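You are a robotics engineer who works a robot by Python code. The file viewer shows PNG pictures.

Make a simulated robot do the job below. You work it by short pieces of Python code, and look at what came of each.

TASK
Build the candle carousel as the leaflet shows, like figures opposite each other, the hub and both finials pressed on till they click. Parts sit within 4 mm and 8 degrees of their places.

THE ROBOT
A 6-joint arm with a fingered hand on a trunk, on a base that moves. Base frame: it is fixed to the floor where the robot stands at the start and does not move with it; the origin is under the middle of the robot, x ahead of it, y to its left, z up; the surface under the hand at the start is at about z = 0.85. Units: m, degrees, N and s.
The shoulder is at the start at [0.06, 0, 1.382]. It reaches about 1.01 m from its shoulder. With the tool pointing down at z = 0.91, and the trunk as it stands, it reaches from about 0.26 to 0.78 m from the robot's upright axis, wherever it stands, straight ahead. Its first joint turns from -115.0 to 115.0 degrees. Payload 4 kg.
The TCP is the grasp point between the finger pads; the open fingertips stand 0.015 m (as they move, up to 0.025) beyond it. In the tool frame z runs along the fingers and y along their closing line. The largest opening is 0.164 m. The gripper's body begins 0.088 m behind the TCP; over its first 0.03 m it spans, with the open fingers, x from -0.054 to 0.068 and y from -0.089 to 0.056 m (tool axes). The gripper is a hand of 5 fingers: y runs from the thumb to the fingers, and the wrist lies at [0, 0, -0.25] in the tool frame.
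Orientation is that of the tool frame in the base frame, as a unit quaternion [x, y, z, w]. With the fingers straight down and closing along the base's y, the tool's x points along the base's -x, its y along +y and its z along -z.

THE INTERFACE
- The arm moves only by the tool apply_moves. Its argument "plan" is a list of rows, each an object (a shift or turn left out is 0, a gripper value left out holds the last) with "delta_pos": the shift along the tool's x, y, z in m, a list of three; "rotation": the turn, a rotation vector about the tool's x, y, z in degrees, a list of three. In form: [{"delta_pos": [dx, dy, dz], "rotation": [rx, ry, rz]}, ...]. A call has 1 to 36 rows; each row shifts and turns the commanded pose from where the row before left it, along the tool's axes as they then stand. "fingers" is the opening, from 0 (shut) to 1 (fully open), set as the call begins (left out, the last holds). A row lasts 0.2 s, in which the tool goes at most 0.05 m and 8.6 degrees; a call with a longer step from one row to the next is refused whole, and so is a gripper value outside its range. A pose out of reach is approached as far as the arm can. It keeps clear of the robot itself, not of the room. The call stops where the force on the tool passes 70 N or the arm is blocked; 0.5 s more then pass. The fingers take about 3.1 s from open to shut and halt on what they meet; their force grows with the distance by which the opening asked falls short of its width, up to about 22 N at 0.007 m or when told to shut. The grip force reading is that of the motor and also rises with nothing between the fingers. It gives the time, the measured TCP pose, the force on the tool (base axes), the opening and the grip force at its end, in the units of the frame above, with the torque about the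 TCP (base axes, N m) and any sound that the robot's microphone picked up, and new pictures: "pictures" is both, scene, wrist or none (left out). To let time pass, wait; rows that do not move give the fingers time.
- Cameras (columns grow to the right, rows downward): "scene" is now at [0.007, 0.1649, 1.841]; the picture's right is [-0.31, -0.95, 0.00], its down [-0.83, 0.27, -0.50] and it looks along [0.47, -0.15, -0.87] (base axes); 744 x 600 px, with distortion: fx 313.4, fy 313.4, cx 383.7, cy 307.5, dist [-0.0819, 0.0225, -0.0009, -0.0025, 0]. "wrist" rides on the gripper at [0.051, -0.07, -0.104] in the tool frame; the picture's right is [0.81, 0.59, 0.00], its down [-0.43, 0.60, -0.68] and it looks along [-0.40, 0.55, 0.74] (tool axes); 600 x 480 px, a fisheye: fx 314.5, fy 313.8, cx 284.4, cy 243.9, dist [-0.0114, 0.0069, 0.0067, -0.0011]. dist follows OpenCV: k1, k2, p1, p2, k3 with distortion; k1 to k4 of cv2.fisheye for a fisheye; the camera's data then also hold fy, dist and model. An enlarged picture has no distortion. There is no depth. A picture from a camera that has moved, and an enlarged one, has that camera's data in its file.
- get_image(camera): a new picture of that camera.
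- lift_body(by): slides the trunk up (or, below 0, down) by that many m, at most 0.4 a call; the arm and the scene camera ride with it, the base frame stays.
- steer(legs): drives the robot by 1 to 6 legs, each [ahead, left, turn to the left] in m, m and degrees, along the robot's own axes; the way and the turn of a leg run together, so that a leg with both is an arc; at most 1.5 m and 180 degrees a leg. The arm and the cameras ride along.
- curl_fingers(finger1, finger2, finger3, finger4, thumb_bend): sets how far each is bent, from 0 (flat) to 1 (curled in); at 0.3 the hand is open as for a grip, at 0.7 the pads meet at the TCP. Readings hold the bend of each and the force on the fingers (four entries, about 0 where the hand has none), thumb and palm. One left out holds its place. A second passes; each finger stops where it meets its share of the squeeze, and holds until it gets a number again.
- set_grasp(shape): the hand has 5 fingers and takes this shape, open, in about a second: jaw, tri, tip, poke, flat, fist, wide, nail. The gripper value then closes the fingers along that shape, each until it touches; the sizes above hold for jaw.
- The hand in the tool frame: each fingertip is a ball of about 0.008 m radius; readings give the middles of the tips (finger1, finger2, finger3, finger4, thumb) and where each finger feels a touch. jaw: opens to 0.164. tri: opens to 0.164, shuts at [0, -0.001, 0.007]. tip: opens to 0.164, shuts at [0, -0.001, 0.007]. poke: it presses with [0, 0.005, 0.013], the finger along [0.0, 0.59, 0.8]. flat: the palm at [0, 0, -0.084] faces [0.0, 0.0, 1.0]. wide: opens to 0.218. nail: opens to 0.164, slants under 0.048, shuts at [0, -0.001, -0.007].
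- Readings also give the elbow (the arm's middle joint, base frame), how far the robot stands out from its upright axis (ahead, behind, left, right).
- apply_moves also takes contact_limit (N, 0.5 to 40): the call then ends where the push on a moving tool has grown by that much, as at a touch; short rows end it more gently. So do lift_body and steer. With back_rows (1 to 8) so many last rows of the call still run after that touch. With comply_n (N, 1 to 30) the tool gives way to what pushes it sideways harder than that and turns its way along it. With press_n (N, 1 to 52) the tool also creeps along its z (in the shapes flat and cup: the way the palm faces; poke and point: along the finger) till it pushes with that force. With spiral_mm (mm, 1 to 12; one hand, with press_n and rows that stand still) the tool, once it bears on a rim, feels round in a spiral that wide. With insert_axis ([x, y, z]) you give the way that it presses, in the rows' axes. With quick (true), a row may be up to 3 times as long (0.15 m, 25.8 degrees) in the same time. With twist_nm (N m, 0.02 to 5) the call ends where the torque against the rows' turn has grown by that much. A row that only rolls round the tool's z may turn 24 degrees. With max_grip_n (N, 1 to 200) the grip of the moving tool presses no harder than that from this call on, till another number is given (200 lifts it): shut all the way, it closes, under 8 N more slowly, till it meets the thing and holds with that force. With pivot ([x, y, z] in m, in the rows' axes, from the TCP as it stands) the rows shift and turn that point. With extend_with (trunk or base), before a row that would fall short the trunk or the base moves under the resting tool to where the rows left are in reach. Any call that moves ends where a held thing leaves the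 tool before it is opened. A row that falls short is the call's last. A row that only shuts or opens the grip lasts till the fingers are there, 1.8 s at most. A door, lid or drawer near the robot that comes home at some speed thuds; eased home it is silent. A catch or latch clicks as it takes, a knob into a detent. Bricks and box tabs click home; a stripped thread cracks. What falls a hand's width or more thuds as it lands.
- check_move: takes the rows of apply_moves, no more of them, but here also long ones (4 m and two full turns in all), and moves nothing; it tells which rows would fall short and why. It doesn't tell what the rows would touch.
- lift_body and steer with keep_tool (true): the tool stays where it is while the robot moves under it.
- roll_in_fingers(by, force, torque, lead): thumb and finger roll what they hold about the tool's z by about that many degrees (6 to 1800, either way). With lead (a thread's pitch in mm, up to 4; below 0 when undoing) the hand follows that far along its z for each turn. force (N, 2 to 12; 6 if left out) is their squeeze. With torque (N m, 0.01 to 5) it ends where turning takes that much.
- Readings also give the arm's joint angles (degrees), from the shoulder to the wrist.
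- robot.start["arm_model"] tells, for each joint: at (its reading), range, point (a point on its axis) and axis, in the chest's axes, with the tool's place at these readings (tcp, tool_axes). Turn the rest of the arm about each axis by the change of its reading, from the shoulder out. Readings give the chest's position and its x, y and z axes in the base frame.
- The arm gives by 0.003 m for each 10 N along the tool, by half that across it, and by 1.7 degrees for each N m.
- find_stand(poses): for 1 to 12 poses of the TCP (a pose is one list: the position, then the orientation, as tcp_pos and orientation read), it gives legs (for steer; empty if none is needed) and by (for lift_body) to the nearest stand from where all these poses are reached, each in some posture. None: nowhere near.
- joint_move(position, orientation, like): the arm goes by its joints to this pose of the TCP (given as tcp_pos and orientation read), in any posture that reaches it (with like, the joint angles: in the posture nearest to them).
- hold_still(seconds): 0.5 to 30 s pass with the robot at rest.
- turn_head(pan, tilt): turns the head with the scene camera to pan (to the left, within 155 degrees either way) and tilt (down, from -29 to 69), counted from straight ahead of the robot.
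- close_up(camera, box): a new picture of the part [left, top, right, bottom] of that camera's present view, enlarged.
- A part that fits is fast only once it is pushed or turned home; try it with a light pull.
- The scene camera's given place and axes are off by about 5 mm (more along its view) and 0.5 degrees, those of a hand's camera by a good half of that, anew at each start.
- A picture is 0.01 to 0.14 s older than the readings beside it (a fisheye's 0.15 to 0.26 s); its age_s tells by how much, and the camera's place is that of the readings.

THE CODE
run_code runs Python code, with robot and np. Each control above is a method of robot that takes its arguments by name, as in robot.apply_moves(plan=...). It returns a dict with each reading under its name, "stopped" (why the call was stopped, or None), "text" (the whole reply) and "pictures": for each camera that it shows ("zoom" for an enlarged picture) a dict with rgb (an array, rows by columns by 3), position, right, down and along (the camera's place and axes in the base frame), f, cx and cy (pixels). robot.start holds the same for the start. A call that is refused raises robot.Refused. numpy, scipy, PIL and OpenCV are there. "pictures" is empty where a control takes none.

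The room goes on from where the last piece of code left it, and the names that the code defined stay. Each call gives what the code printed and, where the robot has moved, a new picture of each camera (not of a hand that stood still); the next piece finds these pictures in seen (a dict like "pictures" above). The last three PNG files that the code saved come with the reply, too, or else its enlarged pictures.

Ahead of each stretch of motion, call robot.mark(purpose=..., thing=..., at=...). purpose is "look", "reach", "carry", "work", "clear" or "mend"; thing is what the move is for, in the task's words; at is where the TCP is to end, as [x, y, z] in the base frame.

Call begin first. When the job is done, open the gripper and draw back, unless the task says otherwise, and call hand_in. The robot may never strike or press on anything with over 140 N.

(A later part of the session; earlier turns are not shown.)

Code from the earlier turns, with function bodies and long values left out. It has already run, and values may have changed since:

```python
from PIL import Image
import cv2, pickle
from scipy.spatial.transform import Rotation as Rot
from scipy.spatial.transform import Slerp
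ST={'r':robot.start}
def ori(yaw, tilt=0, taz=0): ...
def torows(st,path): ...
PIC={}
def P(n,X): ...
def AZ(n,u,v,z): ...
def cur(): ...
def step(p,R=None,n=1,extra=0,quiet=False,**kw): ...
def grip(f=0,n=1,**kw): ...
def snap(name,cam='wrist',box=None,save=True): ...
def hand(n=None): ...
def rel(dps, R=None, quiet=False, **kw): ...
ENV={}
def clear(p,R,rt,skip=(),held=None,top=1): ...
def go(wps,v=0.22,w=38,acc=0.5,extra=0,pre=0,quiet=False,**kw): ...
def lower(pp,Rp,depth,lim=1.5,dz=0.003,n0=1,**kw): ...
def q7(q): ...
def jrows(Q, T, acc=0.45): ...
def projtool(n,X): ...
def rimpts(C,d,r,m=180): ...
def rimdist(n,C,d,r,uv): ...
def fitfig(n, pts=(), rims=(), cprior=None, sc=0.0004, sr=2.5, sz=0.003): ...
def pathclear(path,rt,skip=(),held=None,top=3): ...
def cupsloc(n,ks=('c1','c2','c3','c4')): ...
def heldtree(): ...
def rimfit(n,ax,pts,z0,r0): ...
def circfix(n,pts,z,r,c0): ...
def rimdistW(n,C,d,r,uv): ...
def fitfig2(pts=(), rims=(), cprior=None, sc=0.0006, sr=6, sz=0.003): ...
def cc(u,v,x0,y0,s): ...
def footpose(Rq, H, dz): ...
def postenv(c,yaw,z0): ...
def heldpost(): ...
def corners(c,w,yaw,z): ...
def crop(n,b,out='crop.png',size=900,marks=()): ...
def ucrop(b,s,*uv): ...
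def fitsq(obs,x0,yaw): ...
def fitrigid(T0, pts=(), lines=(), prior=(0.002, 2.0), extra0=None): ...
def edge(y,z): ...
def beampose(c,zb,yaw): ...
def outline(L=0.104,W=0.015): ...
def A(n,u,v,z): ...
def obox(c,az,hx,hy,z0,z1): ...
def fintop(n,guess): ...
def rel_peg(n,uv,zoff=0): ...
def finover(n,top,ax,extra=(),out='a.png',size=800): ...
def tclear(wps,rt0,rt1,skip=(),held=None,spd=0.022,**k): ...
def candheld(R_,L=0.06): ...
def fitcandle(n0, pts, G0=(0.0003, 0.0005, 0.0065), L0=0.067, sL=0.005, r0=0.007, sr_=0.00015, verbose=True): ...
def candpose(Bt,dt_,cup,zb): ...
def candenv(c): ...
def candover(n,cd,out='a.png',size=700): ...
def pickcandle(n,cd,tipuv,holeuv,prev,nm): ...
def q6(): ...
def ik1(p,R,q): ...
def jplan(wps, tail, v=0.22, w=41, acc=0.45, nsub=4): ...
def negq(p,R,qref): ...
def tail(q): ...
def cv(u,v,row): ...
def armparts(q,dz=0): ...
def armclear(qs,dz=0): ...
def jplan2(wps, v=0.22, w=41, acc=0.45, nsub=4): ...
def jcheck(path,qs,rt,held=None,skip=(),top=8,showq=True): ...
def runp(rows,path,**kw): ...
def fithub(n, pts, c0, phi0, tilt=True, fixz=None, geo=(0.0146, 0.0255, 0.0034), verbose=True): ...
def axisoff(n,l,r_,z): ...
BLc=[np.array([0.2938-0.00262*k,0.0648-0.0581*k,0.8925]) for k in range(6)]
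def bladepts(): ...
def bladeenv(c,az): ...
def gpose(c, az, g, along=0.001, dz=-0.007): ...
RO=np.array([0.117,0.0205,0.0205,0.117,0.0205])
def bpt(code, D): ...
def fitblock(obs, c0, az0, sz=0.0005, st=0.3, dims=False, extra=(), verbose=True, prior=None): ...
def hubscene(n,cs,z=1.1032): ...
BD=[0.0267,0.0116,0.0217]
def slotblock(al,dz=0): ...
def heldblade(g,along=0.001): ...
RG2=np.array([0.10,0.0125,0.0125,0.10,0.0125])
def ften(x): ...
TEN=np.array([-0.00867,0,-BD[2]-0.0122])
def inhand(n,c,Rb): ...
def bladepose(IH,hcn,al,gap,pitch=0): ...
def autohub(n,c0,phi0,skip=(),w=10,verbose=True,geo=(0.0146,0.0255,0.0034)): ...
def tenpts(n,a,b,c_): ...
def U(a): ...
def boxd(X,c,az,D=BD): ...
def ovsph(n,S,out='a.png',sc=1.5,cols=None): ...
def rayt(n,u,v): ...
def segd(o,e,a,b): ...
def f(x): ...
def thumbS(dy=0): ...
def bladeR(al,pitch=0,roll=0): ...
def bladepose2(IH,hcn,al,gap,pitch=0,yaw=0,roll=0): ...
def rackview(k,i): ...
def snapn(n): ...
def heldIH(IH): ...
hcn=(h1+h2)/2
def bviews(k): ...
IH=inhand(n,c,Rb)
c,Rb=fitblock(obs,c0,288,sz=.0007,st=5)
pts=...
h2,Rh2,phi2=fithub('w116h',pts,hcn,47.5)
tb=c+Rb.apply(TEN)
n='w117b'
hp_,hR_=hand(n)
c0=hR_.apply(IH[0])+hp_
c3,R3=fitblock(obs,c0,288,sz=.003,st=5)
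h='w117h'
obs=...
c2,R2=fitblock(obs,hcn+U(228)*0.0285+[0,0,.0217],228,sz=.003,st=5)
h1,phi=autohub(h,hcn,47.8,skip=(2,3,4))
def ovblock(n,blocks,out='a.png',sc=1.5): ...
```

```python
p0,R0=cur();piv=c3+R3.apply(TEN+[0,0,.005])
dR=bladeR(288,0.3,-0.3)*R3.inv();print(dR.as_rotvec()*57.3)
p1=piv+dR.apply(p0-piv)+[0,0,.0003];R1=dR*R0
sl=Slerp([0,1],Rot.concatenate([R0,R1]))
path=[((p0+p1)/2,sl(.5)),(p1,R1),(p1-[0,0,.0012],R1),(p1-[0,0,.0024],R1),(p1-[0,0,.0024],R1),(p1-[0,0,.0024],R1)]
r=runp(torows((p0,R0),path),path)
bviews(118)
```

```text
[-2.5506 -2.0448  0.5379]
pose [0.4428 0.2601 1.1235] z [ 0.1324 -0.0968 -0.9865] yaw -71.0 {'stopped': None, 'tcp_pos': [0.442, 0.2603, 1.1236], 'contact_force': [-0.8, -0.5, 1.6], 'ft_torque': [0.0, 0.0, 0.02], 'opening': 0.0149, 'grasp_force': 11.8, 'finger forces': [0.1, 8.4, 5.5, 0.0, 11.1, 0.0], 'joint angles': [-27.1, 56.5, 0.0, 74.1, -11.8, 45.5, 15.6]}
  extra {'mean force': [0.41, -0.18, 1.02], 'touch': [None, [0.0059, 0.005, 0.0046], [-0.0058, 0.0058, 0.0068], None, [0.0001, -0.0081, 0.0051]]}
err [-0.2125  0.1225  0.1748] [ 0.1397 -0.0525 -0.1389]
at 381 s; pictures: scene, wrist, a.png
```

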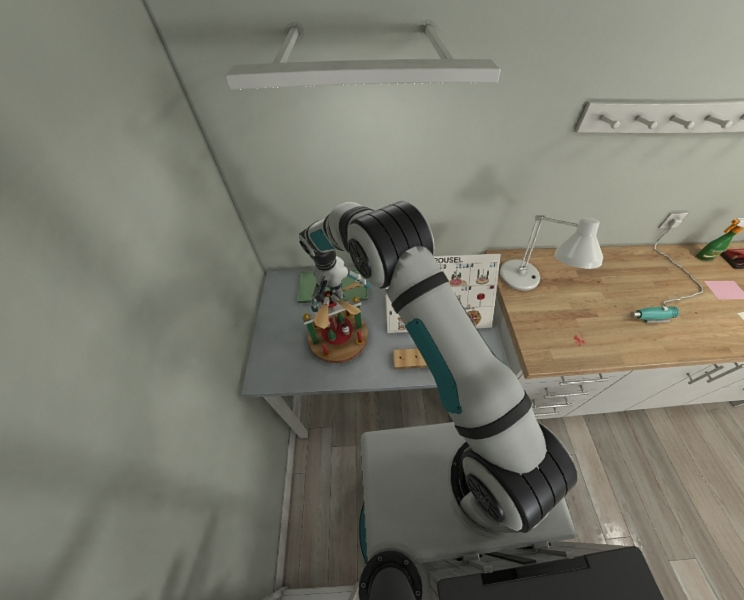

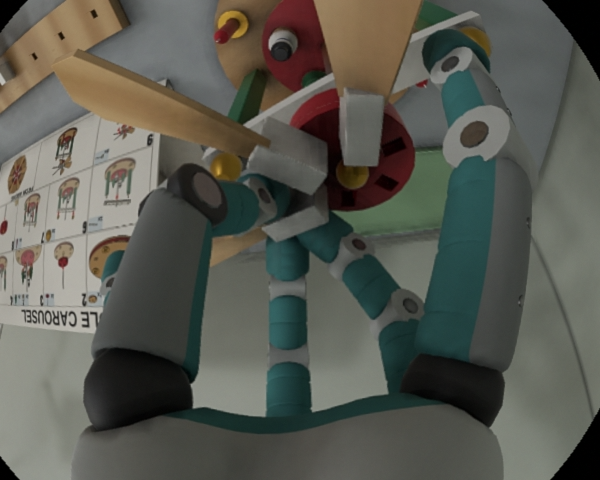

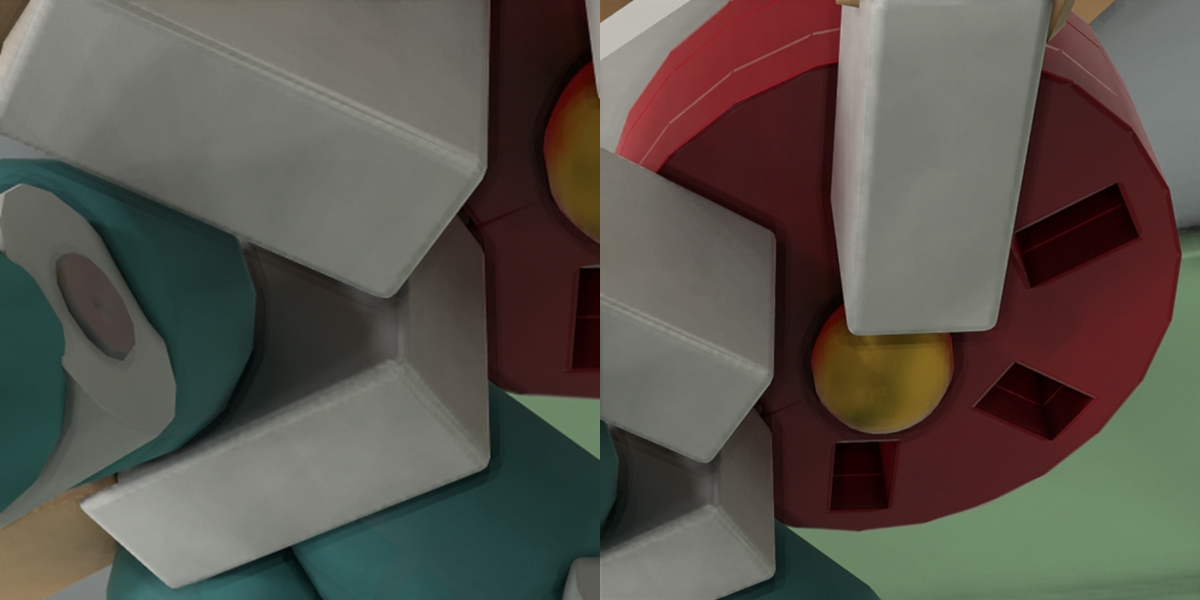

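```python
p0,R0=cur();ENV['b288']=bladeenv(hcn+U(288)*0.0285+[0,0,BD[2]],288)
print(clear(p0,R0,RO,top=6),clear(p0,R0,RG2,top=6))
def leave(al,f=0.14,ys=0.0018,out=0.0008):
    p0,R0=cur();o=U(al);y=R0.apply([0,1,0]);y[2]=0;z=np.array([0,0,1.])
    robot.mark(purpose='clear',thing='blade',at=[float(x) for x in p0+[0,0,.03]])
    r=rel([y*ys+o*out+z*0.0003,y*0.0003+o*0.0003+z*0.0003,o*0.001+z*0.003,o*0.001+z*0.007,o*0.001+z*0.011,o*0.001+z*0.009],fingers=f);print(r['fingertips'])
leave(288)
bviews(119)
```

```text
[(-1.3, 'b228', 4), (2.5, 'b288', 1), (4.5, 'hub', 1), (16.3, 'b168', 0), (22.2, 'shaft', 1), (53.2, 'finA', 0)] [(-3.9, 'b288', 1), (1.0, 'b228', 4), (4.6, 'hub', 1), (11.5, 'b168', 0), (22.5, 'shaft', 1), (49.6, 'finA', 0)]
pose [0.4463 0.2565 1.1539] z [ 0.1328 -0.0966 -0.9864] yaw -70.99 {'stopped': None, 'tcp_pos': [0.4453, 0.2571, 1.1544], 'contact_force': [-0.1, 1.0, 0.3], 'ft_torque': [0.02, 0.0, 0.01], 'opening': 0.0216, 'grasp_force': 0.0, 'finger forces': [0.1, 0.1, 0.0, 0.0, 0.0, 0.0], 'joint angles': [-26.6, 53.7, 0.0, 74.4, -11.2, 47.9, 14.5]}
  moved mm [ 3.55   -3.6068 30.3733]
[[0.1084, -0.0356, -0.0069], [0.0113, 0.0145, 0.0066], [-0.0113, 0.015, 0.0068], [-0.1095, -0.0355, -0.0087], [0.0006, -0.0192, 0.0074]]
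at 382 s; pictures: scene, wrist, a.png
```

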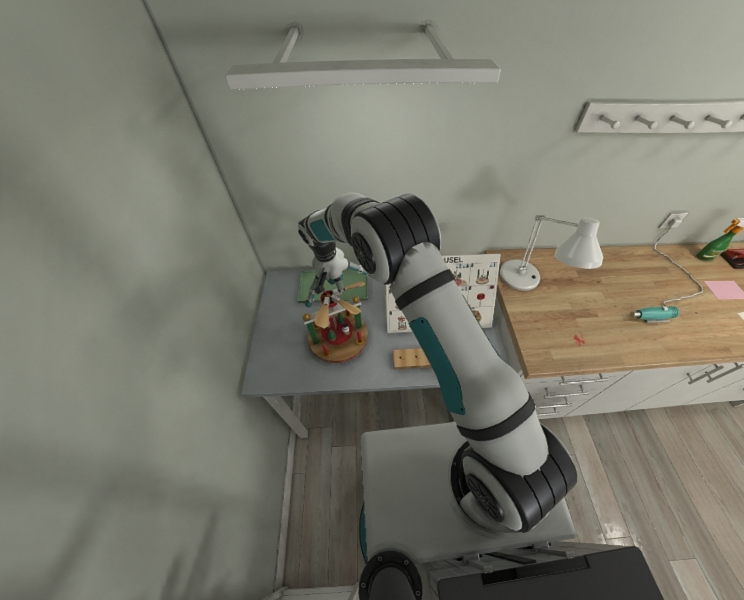

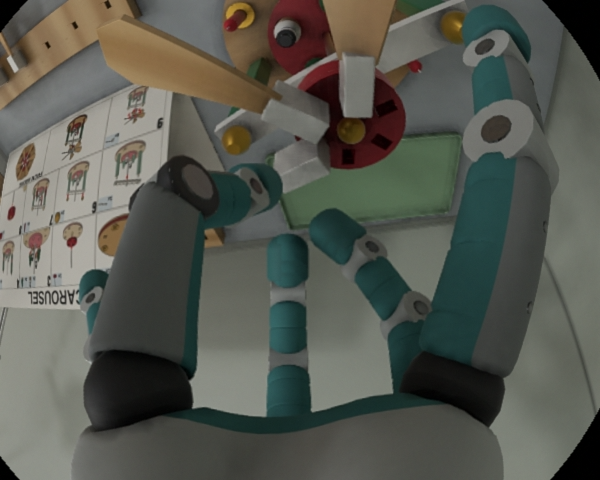

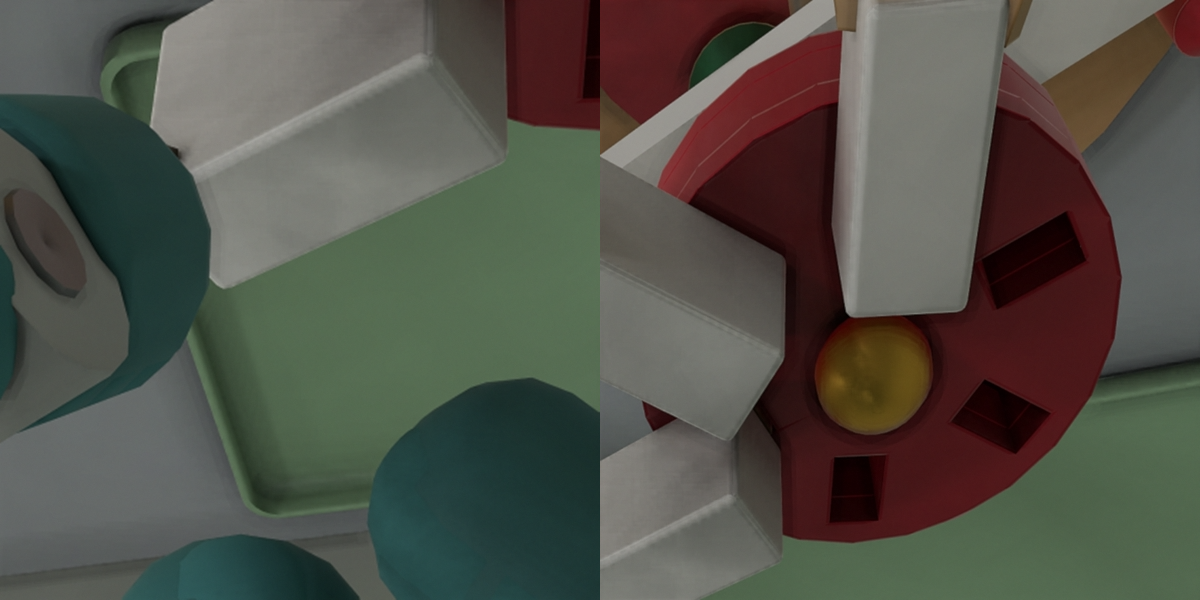

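```python
hcn,phi=autohub('w119h',hcn,47.8,skip=(2,3,4))
p0,R0=cur()
hv,Rv=gpose(BLc[3]-[0.0005,0,0],177.5,1,0.004,-0.0065);hv=hv+[0,0,.032]
wps=[(p0+[-0.008,-0.03,.018],ori(-78),.2),([0.35,0.07,1.15],ori(-135),.22),(hv+[0.003,0.012,.08],Rv,.22),(hv,Rv,.15)]
path,qs=jplan2(wps)
rows=jcheck(path,qs,RO)
```

```text
w119h auto hub [0.4324 0.2908 1.1023] 47.89 n 66 inl 0.82
[[-26, 54, 74, -10, 49, 14], [-22, 51, 76, -1, 52, 13], [-18, 47, 85, 0, 48, 24], [-15, 43, 94, 0, 43, 36], [-11, 40, 101, 0, 39, 48], [-6, 40, 107, 0, 33, 59], [1, 44, 110, 0, 26, 68], [7, 50, 110, 0, 20, 77], [11, 57, 107, 0, 16, 80], [12, 64, 103, 1, 13, 80]]
clearance [(18.1, 'b288', 4, 0), (21.1, 'blade3', 1, 20), (23.2, 'b228', 4, 0), (23.6, 'b168', 0, 0), (29.1, 'blade4', 2, 20), (32.1, 'hub', 1, 0), (38.5, 'rack', 2, 20), (47.9, 'leaflet', 0, 20)]
arm to lamp (0.185, 3, 7, array([0.106, 0.088, 1.645]))
20 rows; max 8.2 0.04 every row is in reach
at 382 s; pictures: scene, wrist
```

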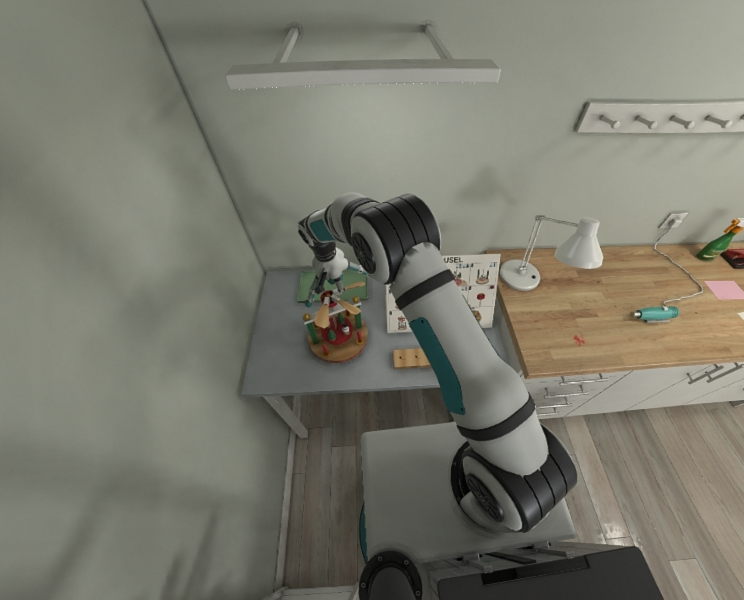

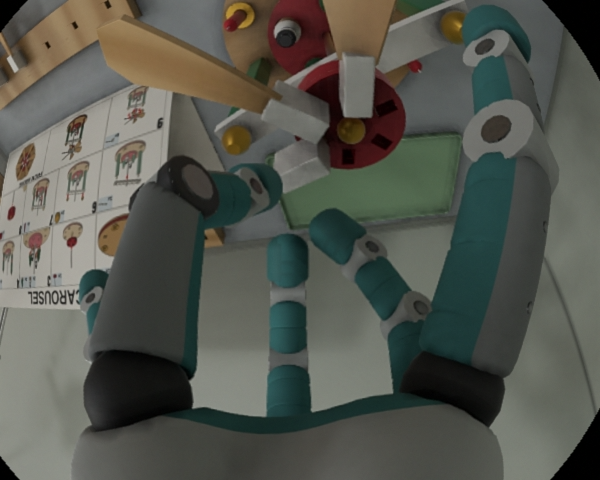

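```python
robot.mark(purpose='reach',thing='blade',at=[float(x) for x in hv-[0,0,.032]])
r=runp(rows,path,fingers=0.16)
rackview(120,3)
```

```text
pose [ 0.2832 -0.1109  0.9233] z [ 0.0063 -0.     -1.    ] yaw 177.68 {'stopped': None, 'tcp_pos': [0.2824, -0.1108, 0.923], 'contact_force': [0.0, 0.3, 0.4], 'ft_torque': [0.01, 0.03, 0.02], 'opening': 0.0261, 'grasp_force': 0.0, 'finger forces': [0.1, 0.1, 0.0, 0.1, 0.0, 0.0], 'joint angles': [12.4, 64.6, 0.0, 102.7, 0.7, 12.3, 79.0]}
err [ 1.7771 -0.1268 -1.1686] [-0.0018 -0.3605  0.1778]
at 387 s; pictures: scene, wrist, a.png
```

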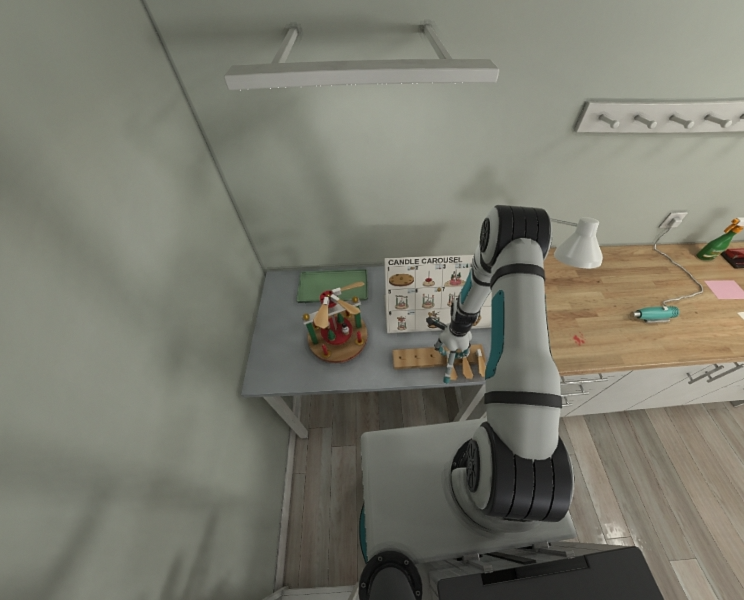

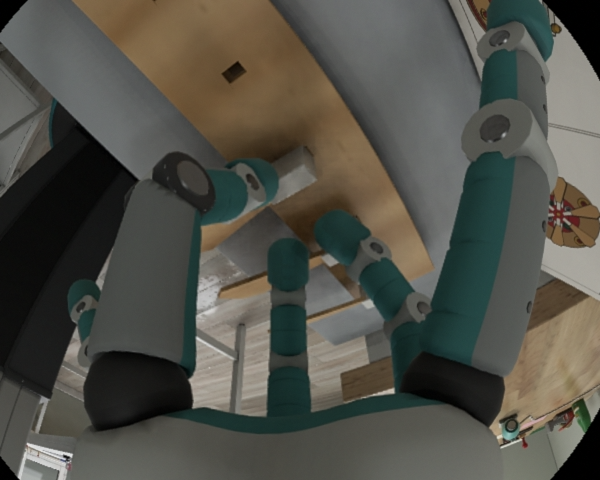

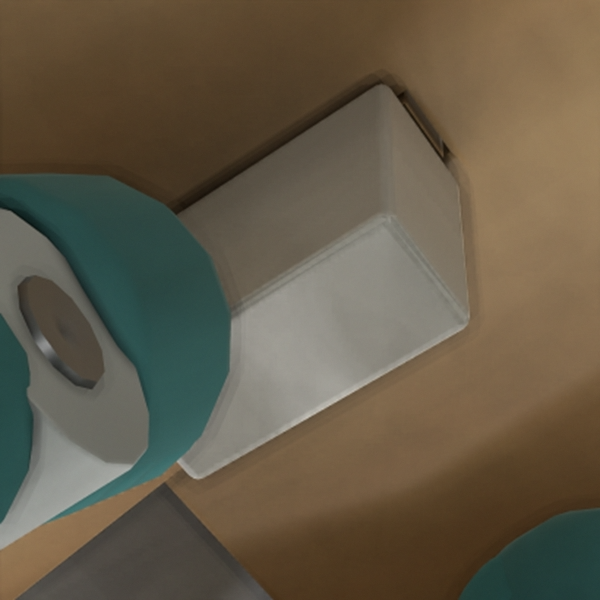

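```python
n='w120z'
obs=[(n,(-1,-1,0),387,214),(n,(-1,1,0),471,323),(n,(-1,-1,-1),385,82),(n,(-1,1,-1),460,187),(n,(1,1,0),195,482),
(n,((-1,-1,-1),(1,-1,-1)),177,213),(n,((-1,-1,0),(1,-1,0)),231,313)]
c,Rb=fitblock(obs,BLc[3],177,st=3,sz=0.001);print(BLc[3])
pk,Rk=gpose(c,177.5,1,0.004,-0.0065);print(pk,pk-cur()[0])
assert np.linalg.norm(c-BLc[3])<0.003
go([(pk+[0,0,.017],Rk,.08),(pk,Rk,.07)],acc=.3)
r=grip(0.05,max_grip_n=12)
snap('w121b','wrist',box=[250,150,344,244],save=False);snap('w121','wrist',save=False)
Image.fromarray(PIC['w121b']['rgb']).save('a.png')
```

```text
block [ 0.2857 -0.108   0.8933] az,roll,pitch [177.39   0.22   2.83] [] res [ 0.6 -0.5  0.1 -1.1 -0.6  0.6  0.2  0.6 -0.3 -0.4  0.6 -0.2  0.6 -0.2 -0.2  1.2 -1.5  0.8  0.1  0.9] sd [0.17 0.27 0.53 0.29 0.31 0.33]
[ 0.2859 -0.1095  0.8925]
[ 0.2817 -0.1092  0.8933] [-0.0015  0.0016 -0.03  ]
pose [ 0.2818 -0.1097  0.8929] z [-0.0027  0.0002 -1.    ] yaw 177.52 {'stopped': None, 'tcp_pos': [0.2808, -0.1098, 0.8928], 'contact_force': [0.8, -0.3, -0.2], 'ft_torque': [0.02, -0.01, 0.0], 'opening': 0.0261, 'grasp_force': 0.0, 'finger forces': [0.1, 0.0, 0.0, 0.0, 0.0, 0.1], 'joint angles': [12.3, 69.3, 0.0, 99.1, 0.3, 11.8, 79.5]}
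  err mm [ 0.0691 -0.4101 -0.3654] deg [0.0137 0.1549 0.02  ]
pose [ 0.2818 -0.1098  0.8927] z [-0.004   0.0003 -1.    ] yaw 177.53 {'stopped': None, 'tcp_pos': [0.2808, -0.1099, 0.8926], 'contact_force': [0.0, -0.9, -0.1], 'ft_torque': [0.01, 0.0, 0.01], 'opening': 0.0149, 'grasp_force': 11.5, 'finger forces': [0.0, 4.7, 5.6, 0.0, 8.8, 0.0], 'joint angles': [12.3, 69.3, 0.0, 99.1, 0.2, 11.8, 79.6]}
  extra {'mean force': [0.24, -0.1, -0.14], 'touch': [None, [0.0063, 0.0065, 0.0048], [-0.0066, 0.0073, 0.0068], None, [-0.0002, -0.0074, 0.0053]]}
  tips [[0.1047, -0.0333, -0.0043], [0.007, 0.0105, 0.0057], [-0.0074, 0.012, 0.0051], [-0.1046, -0.0339, -0.0038], [-0.0001, -0.0128, 0.0048]]
at 390 s; pictures: scene, wrist, a.png
```

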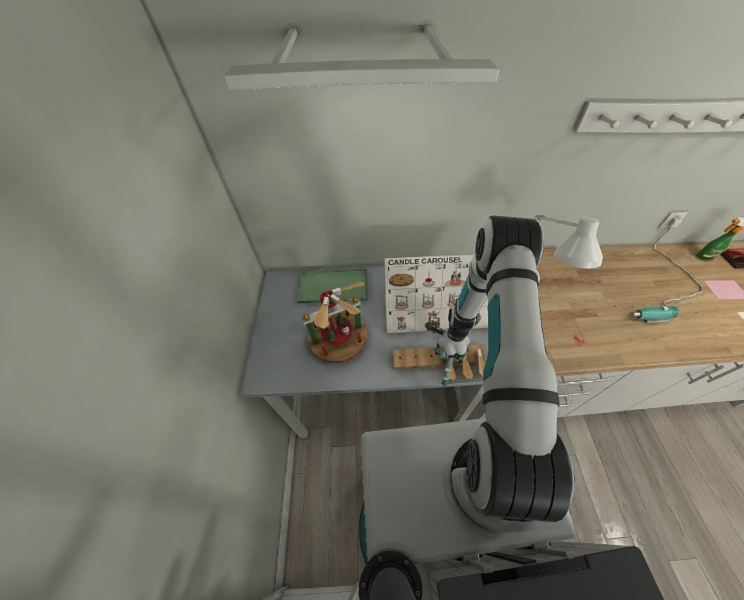

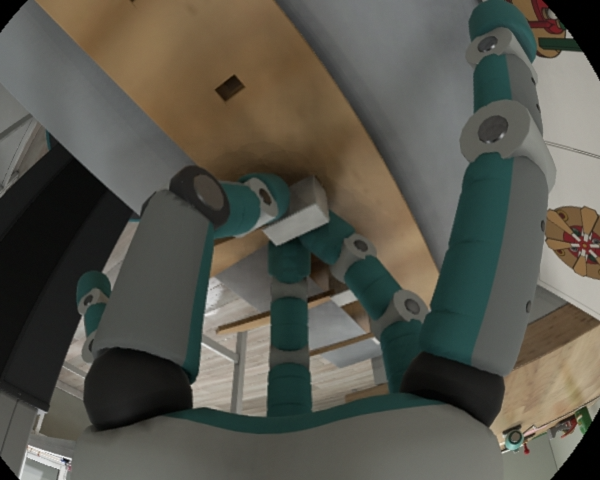

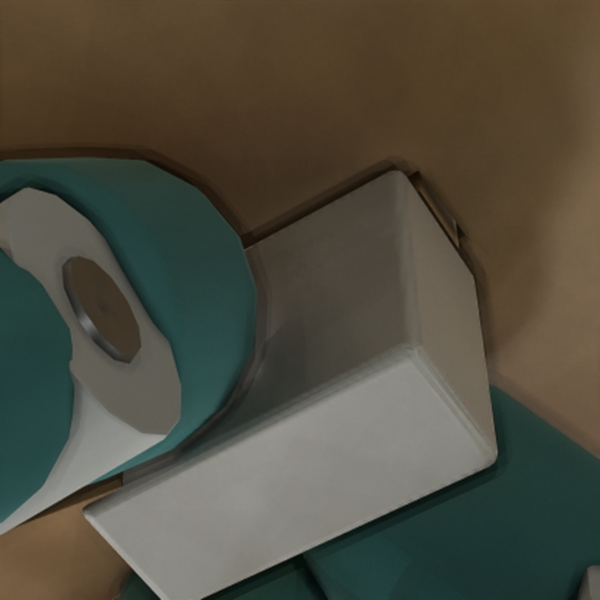

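```python
n='w121b'
obs=[(n,(-1,-1,0),416,347),(n,(-1,1,0),499,460),(n,(-1,-1,-1),400,167),(n,(1,-1,0),81,511),(n,(-1,1,-1),476,279),(n,((-1,1,0),(1,1,0)),210,597)]
hp_,hR_=hand(n)
c,Rb=fitblock(obs,hp_+[0,0,0.001],177,sz=.002,st=5)
def predIH(n,c,Rb,roll=-3,pitch=5):
    hp_,hR_=hand(n);g=hp_+hR_.apply([0,-0.001,0.006]);az=np.degrees(np.arctan2(*Rb.apply([1,0,0])[1::-1]))
    Rn=bladeR(az+1,pitch,roll);dR=Rn*Rb.inv();return inhand(n,g+dR.apply(c-g),Rn)
IH=predIH(n,c,Rb);print(IH[0]*1000)
ENV.pop('blade3',None)
hcn=np.array([0.4324,0.2908,1.1017]);al=347.9
hp,hR=bladepose2(IH,hcn,al,0.011,0.5,0);print(hp)
p0,R0=cur()
wps=[(p0+[0,0,.025],R0,.06),(p0+[0.005,0.012,.13],ori(-165),.22),([0.36,0.04,1.15],ori(-95),.22),(hp+[-0.004,-0.04,0.03],ori(-22),.2),(hp+[0,-0.003,0.016],hR,.15),(hp,hR,.08)]
path,qs=jplan2(wps)
rows=jcheck(path,qs,RG2,held=heldIH(IH),skip=('rack',),top=10)
```

```text
block [ 0.286  -0.109   0.8938] az,roll,pitch [175.01  -0.25   1.8 ] [] res [ 0.2  0.8 -0.6 -0.4 -0.9  0.8  0.1  0.2 -0.1  0.2 -0.6  0.2 -0.2  0.1  0.  -0.6  0.  -0.   0.4] sd [0.18 0.3  0.44 0.35 0.37 0.31]
[ 3.7807 -0.732  -1.2874]
[0.4647 0.2848 1.1456]
[[12, 69, 99, 0, 12, 80], [12, 66, 102, 0, 13, 79], [11, 55, 108, 0, 17, 69], [8, 48, 110, 0, 22, 56], [4, 45, 109, 0, 26, 44], [0, 42, 108, 0, 30, 31], [-3, 40, 105, 0, 35, 19], [-7, 40, 100, 0, 39, 6], [-12, 43, 94, 0, 43, -6], [-15, 46, 86, 0, 47, -19], [-19, 51, 77, 0, 52, -32], [-22, 56, 68, 0, 56, -44], [-25, 58, 66, -1, 51, -53], [-25, 59, 66, -1, 50, -54]]
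clearance [(7.9, 'table', 9, 0), (8.1, 'b288', 9, 25), (8.5, 'hub', 9, 27), (15.8, 'b228', 0, 27), (15.9, 'blade4', 2, 0), (21.4, 'b168', 0, 27), (22.7, 'shaft', 9, 27), (37.2, 'leaflet', 0, 0), (64.7, 'blade5', 2, 0), (73.7, 'leafback', 9, 20)]
arm to lamp (0.179, 21, 7, array([0.117, 0.096, 1.624]))
27 rows; max 8.2 0.04 every row is in reach
at 390 s; pictures: scene, wrist
```

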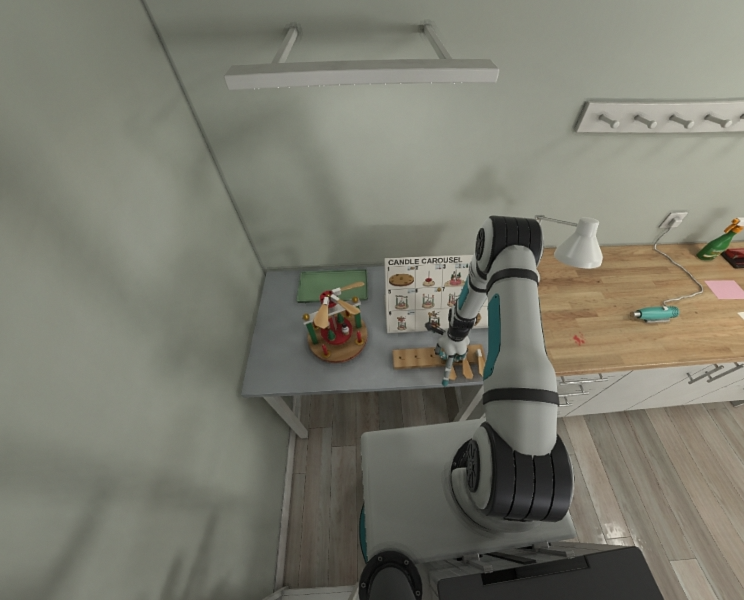

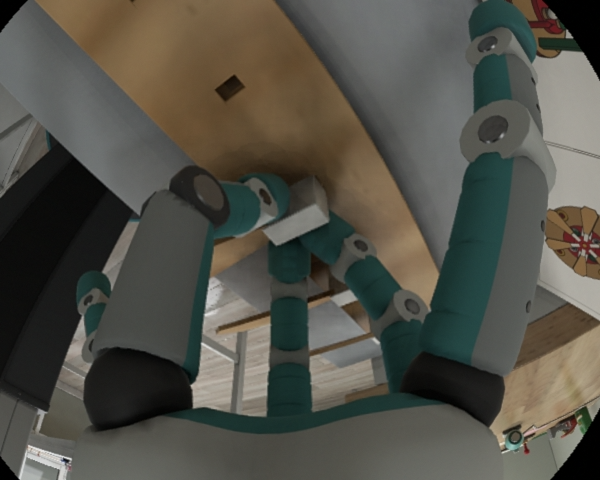

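```python
wps=[(p0+[0,0,.025],R0,.06),(p0+[0.005,0.012,.13],ori(-165),.22),([0.36,0.04,1.15],ori(-95),.22),(hp+[-0.002,-0.04,0.04],ori(-22),.2),(hp+[0.001,-0.002,0.024],hR,.15),(hp,hR,.08)]
path,qs=jplan2(wps)
rows=jcheck(path,qs,RG2,held=heldIH(IH),skip=('rack',),top=6,showq=False)
robot.mark(purpose='carry',thing='blade',at=[float(x) for x in hp-[0,0,.023]])
r=runp(rows,path)
bviews(122)
```

```text
clearance [(7.9, 'table', 9, 0), (8.4, 'hub', 9, 28), (8.8, 'b288', 9, 28), (15.8, 'b228', 0, 28), (15.9, 'blade4', 2, 0), (21.4, 'b168', 0, 28)]
arm to lamp (0.173, 22, 8, array([0.118, 0.101, 1.619]))
28 rows; max 8.2 0.038 every row is in reach
pose [0.4649 0.2849 1.146 ] z [ 0.0906  0.0323 -0.9954] yaw -11.02 {'stopped': None, 'tcp_pos': [0.4657, 0.2864, 1.146], 'contact_force': [0.0, -0.7, -0.4], 'ft_torque': [0.0, 0.01, 0.01], 'opening': 0.015, 'grasp_force': 12.1, 'finger forces': [0.0, 6.6, 5.1, 0.0, 10.7, 0.0], 'joint angles': [-25.2, 58.2, 0.0, 66.8, -0.6, 49.4, -53.7]}
  extra {'touch': [None, [0.0062, 0.0054, 0.0054], [-0.0068, 0.0048, 0.0053], None, [-0.0002, -0.0074, 0.0047]]}
err [0.2169 0.1305 0.443 ] [-0.0514  0.0628 -0.2886]
at 396 s; pictures: scene, wrist, a.png
```

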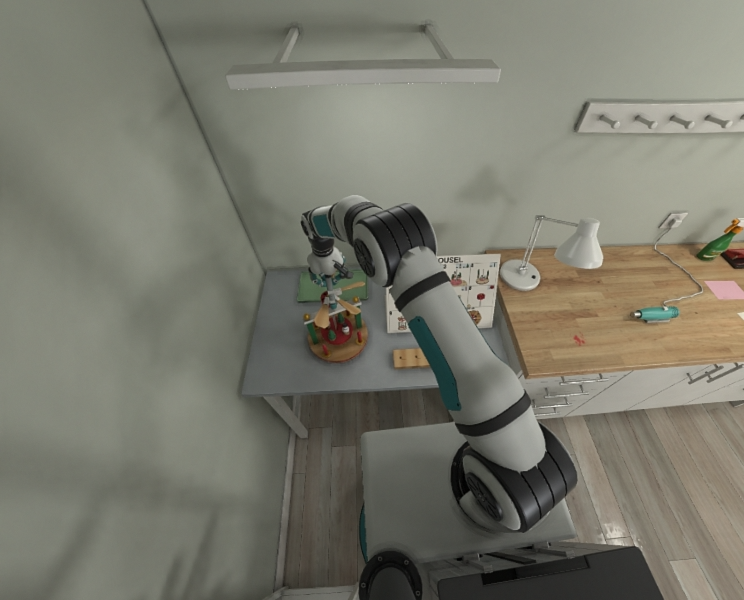

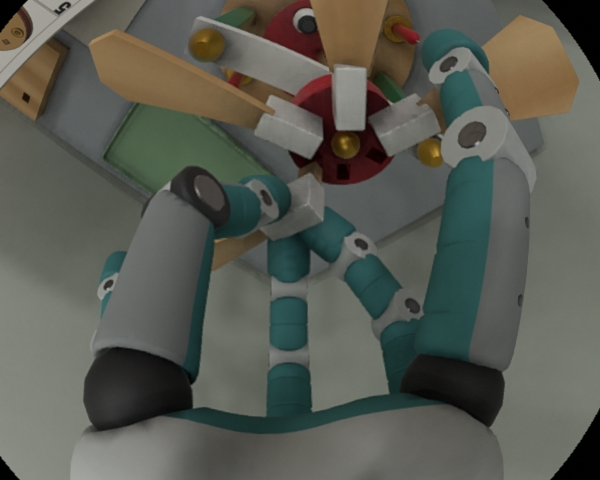

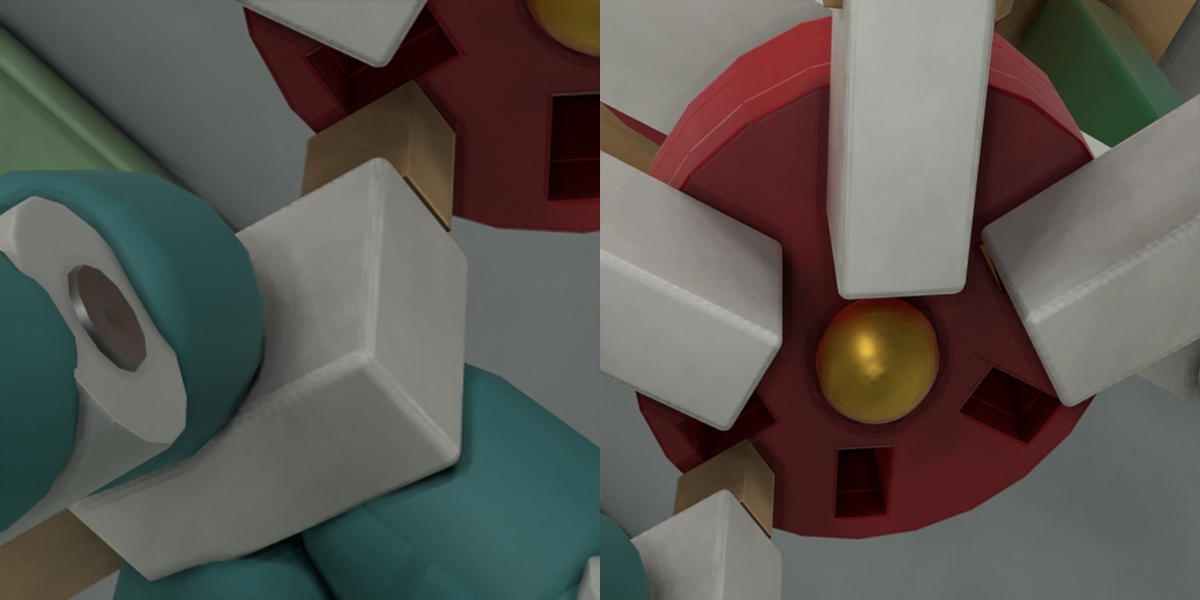

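```python
n='w122b'
obs=[(n,(-1,-1,0),367,355),(n,(-1,1,0),459,462),(n,(-1,-1,-1),380,155),(n,(1,-1,0),68,508),(n,(1,1,0),151,582),(n,(-1,1,-1),467,260)]
hp_,hR_=hand(n)
ex=tenpts(n,(412,80),(456,134),(308,139))
c,Rb=fitblock(obs,hp_+[0,0,.0],348,sz=.003,st=10,extra=ex)
IH=inhand(n,c,Rb);print(IH[0]*1000)
h1,phi=autohub('w122h',hcn,47.8,skip=(2,3,4))
pts=np.array([(993,366),(1062,402),(1028,444),(960,411),(838,448),(893,446),(886,514),(835,517),(678,425),(776,422)])-[600,0]
h2,Rh2,phi2=fithub('w122h',pts,hcn,47.5,tilt=False)
tb=c+Rb.apply(TEN)
for h,ph in((h1,phi),(h2,phi2)):print('tenon-slot',bladeR(ph+300).inv().apply(tb-h-U(ph+300)*0.02005)*1000)
print(ST['r']['fingertips'])
ovblock(n,[(c,Rb)])
```

```text
block [0.4639 0.2847 1.1437] az,roll,pitch [349.75   0.55   4.46] [] res [ 0.6  0.2  0.4  0.   0.3  0.2 -1.1  0.5 -0.2  0.1 -6.  -3.4 -1.1  5.8  3.   0.7 -1.  -0.3  0.1  0.3  0.2  0.7 -0.3  0.1  0.1 -0.2 -0.  -0.8  0.1  0.4] sd [0.26 0.28 0.41 0.49 0.33 0.28]
[ 1.1633 -0.4997  2.264 ]
w122h auto hub [0.4315 0.2901 1.1018] 48.05 n 61 inl 0.74
w122h hub top [0.4315 0.2904 1.1015] phi 47.96 tilt [-0.04  0.01] rms px 1.38 n 10
tenon-slot [1.4837 1.4109 8.7443]
tenon-slot [1.4991 1.1316 9.0256]
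[[0.089, -0.0292, 0.005], [0.008, 0.0102, 0.0047], [-0.0061, 0.0111, 0.0055], [-0.0889, -0.0289, 0.005], [-0.0005, -0.012, 0.0051]]
at 396 s; pictures: a.png
```

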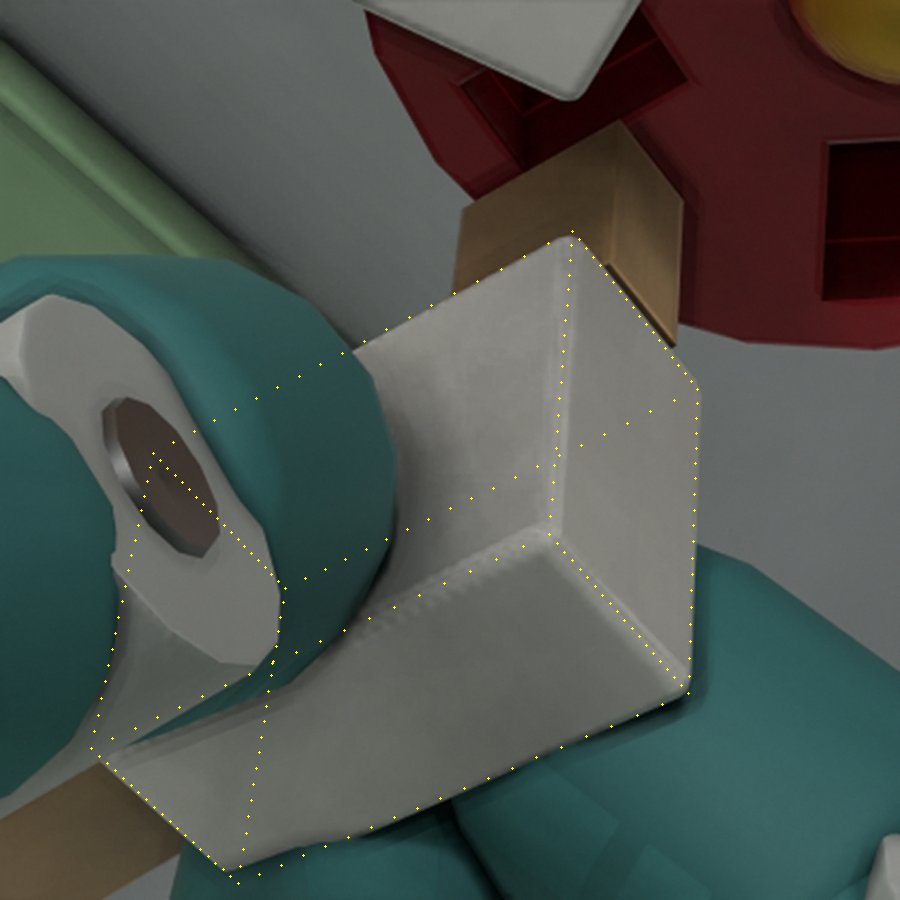

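```python
obs=[(n,(-1,-1,0),367,355),(n,(-1,1,0),459,462),(n,(-1,-1,-1),380,155),(n,((1,-1,0),(1,1,0)),75,515),(n,((1,-1,0),(1,1,0)),145,577),(n,(-1,1,-1),467,260),(n,((-1,-1,-1),(1,-1,-1)),237,233),(n,((-1,1,0),(1,1,0)),360,505),(n,((-1,-1,0),(1,-1,0)),245,413)]
c,Rb=fitblock(obs,hp_+[0,0,.0],348,sz=.003,st=10,extra=ex)
IH=inhand(n,c,Rb);print(IH[0]*1000)
hcn=(h1+h2)/2;al=348
cb=hcn+U(al-60)*0.0285+[0,0,BD[2]]
for pitch,yaw,roll in((0,0,0),(0.8,0,0)):
    p,R=bladepose2(IH,hcn,al,-0.012,pitch,yaw,roll);S=thumbS();X=R.apply(S[:,:3])+p
    print(pitch,yaw,roll,np.round((boxd(X,cb,al-60)-S[:,3])*1000,1)[:14],clear(p,R,RG2,top=4,skip=('b288',)),clear(p,R,RO,top=4,skip=('b288',)))
pp,Rp=bladepose2(IH,hcn,al,0.0035,0.5,0,0);print(pp-cur()[0],(Rp*cur()[1].inv()).as_rotvec()*57.3)
```

```text
block [0.4637 0.2846 1.144 ] az,roll,pitch [350.35   0.92   4.33] [] res [ 0.7 -0.5  0.1 -0.5  0.4  0.  -0.9  0.3 -0.3  0.4 -0.3  0.2 -0.5 -0.2 -0.2  0.2  0.1  0.2  0.4  0.2  0.7 -0.1  0.2  0.3  0.2  0.2 -0.7  0.1  0.4] sd [0.22 0.23 0.33 0.43 0.28 0.28]
[ 1.3089 -0.6583  1.8834]
0 0 0 [ 2.7  1.9  1.1  0.3 -0.4 -0.8 -0.8 -0.4  0.8  2.4  4.4  6.7  6.7 10.7] [(5.9, 'hub', 1), (7.3, 'b168', 0), (16.1, 'b228', 0), (22.6, 'shaft', 1)] [(5.4, 'hub', 1), (8.9, 'b168', 0), (21.5, 'b228', 0), (22.5, 'shaft', 1)]
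0.8 0 0 [ 3.1  2.3  1.5  0.7  0.  -0.4 -0.4 -0.   1.   2.6  4.6  6.8  6.8 10.6] [(5.9, 'hub', 1), (7.3, 'b168', 0), (15.8, 'b228', 0), (22.9, 'shaft', 1)] [(5.4, 'hub', 1), (9.3, 'b168', 0), (21.3, 'b228', 0), (22.7, 'shaft', 1)]
[-0.0039 -0.0003 -0.005 ] [-1.6238 -3.5943 -2.3468]
at 396 s; pictures: none, as the robot has not moved
```

```python
pp,Rp=bladepose2(IH,hcn,al,0.0035,0.6,0.3,0)
r=step(pp,Rp,n=2)
bviews(123)
```

```text
pose [0.461  0.2838 1.1411] z [ 0.1558  0.002  -0.9878] yaw -12.64 {'stopped': None, 'tcp_pos': [0.4614, 0.2833, 1.1416], 'contact_force': [-0.7, 0.3, 0.1], 'ft_torque': [0.01, 0.02, -0.02], 'opening': 0.015, 'grasp_force': 11.9, 'finger forces': [0.0, 6.5, 5.2, 0.1, 10.7, 0.0], 'joint angles': [-26.5, 56.4, 0.0, 71.3, -5.4, 44.2, -47.5]}
  extra {'touch': [None, [0.0073, 0.0055, 0.0048], [-0.0072, 0.0049, 0.0058], None, [0.0002, -0.0066, 0.0052]]}
  err mm [-0.047  -0.7857  0.0991]
at 397 s; pictures: scene, wrist, a.png
```

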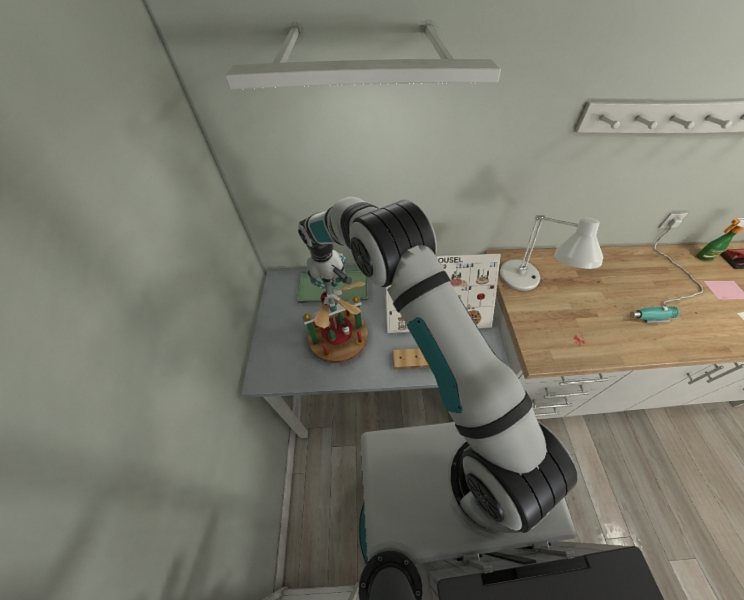

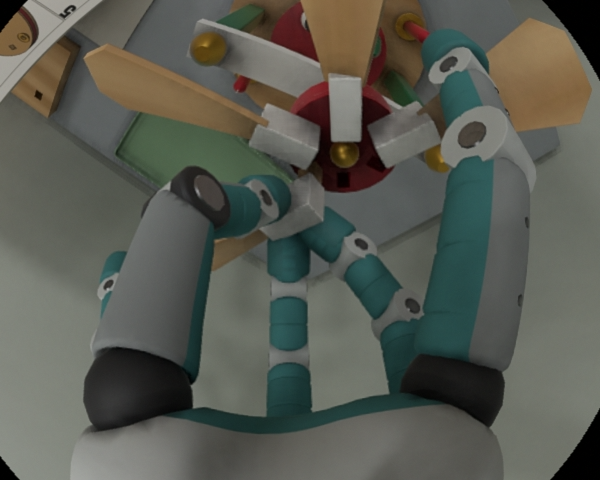

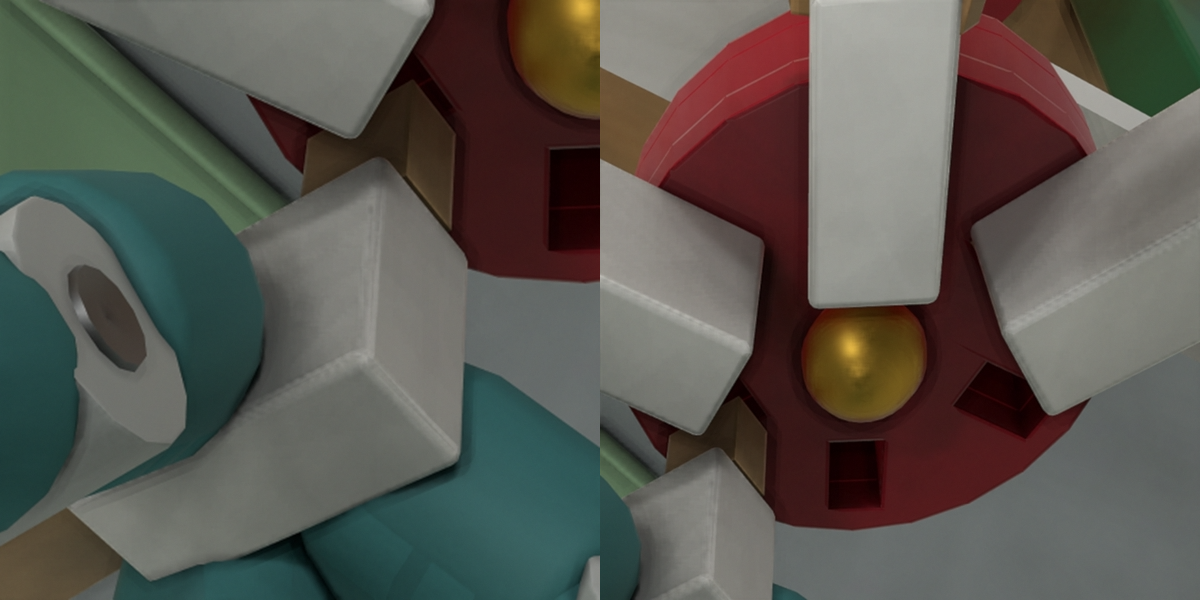

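```python
n='w123b'
hp_,hR_=hand(n);c=hR_.apply(IH[0])+hp_;Rb=hR_*IH[1]
h1,phi=autohub('w123h',hcn,48,skip=(2,3,4))
pts=np.array([(987,361),(1027,439),(953,404),(829,441),(884,440),(881,508),(828,510),(738,380),(772,418)])-[600,0]
h2,Rh2,phi2=fithub('w123h',pts,hcn,48,tilt=False)
tb=c+Rb.apply(TEN)
for h,ph in((h1,phi),(h2,phi2)):print('tenon-slot',bladeR(ph+300).inv().apply(tb-h-U(ph+300)*0.02005)*1000)
print((bladeR(348).inv()*Rb).as_rotvec()*57.3)
for uv in((413,53),(461,110)):print(bladeR(348).inv().apply(AZ(n,*uv,h2[2])-tb)*1000)
```

```text
w123h auto hub [0.4325 0.2893 1.1003] 48.65 n 43 inl 0.86
w123h hub top [0.4323 0.2895 1.1005] phi 48.48 tilt [-0.07 -0.02] rms px 1.98 n 9
tenon-slot [-0.8917 -0.2715  4.884 ]
tenon-slot [-0.7018 -0.3497  4.6816]
[0.0922 0.3864 0.5987]
[-4.6007 -2.6679 -4.6816]
[-4.981   3.9634 -4.6816]
at 397 s; pictures: none, as the robot has not moved
```

```python
p0,R0=cur();pp=p0+bladeR(348.3).apply([0.00075,0.00045,-0.001])
r=lower(pp,R0,0.020,lim=2.5,dz=0.002)
bviews(124)
```

```text
pose [0.4605 0.2848 1.126 ] z [ 0.1563  0.002  -0.9877] yaw -12.67 {'stopped': "stopped in row 11: the force on the tool changed by as much as was asked; the commanded pose now lies on the row's line, as far along as the tool got", 'tcp_pos': [0.4604, 0.2855, 1.1258], 'contact_force': [0.7, -0.1, 1.3], 'ft_torque': [0.0, 0.02, -0.01], 'opening': 0.0154, 'grasp_force': 11.4, 'finger forces': [0.0, 6.9, 5.4, 0.0, 11.3, 0.0], 'joint angles': [-26.6, 58.1, 0.0, 70.8, -5.6, 43.1, -47.2]}
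  extra {'touch': [None, [0.0067, 0.0049, 0.0043], [-0.0073, 0.0047, 0.0063], None, [0.0001, -0.0083, 0.0048]], 'stopped in row 11': "the force on the tool changed by as much as was asked; the commanded pose now lies on the row's line, as far along as the tool got"}
  sank mm [ -1.3303   0.7054 -14.1294]
at 400 s; pictures: scene, wrist, a.png
```

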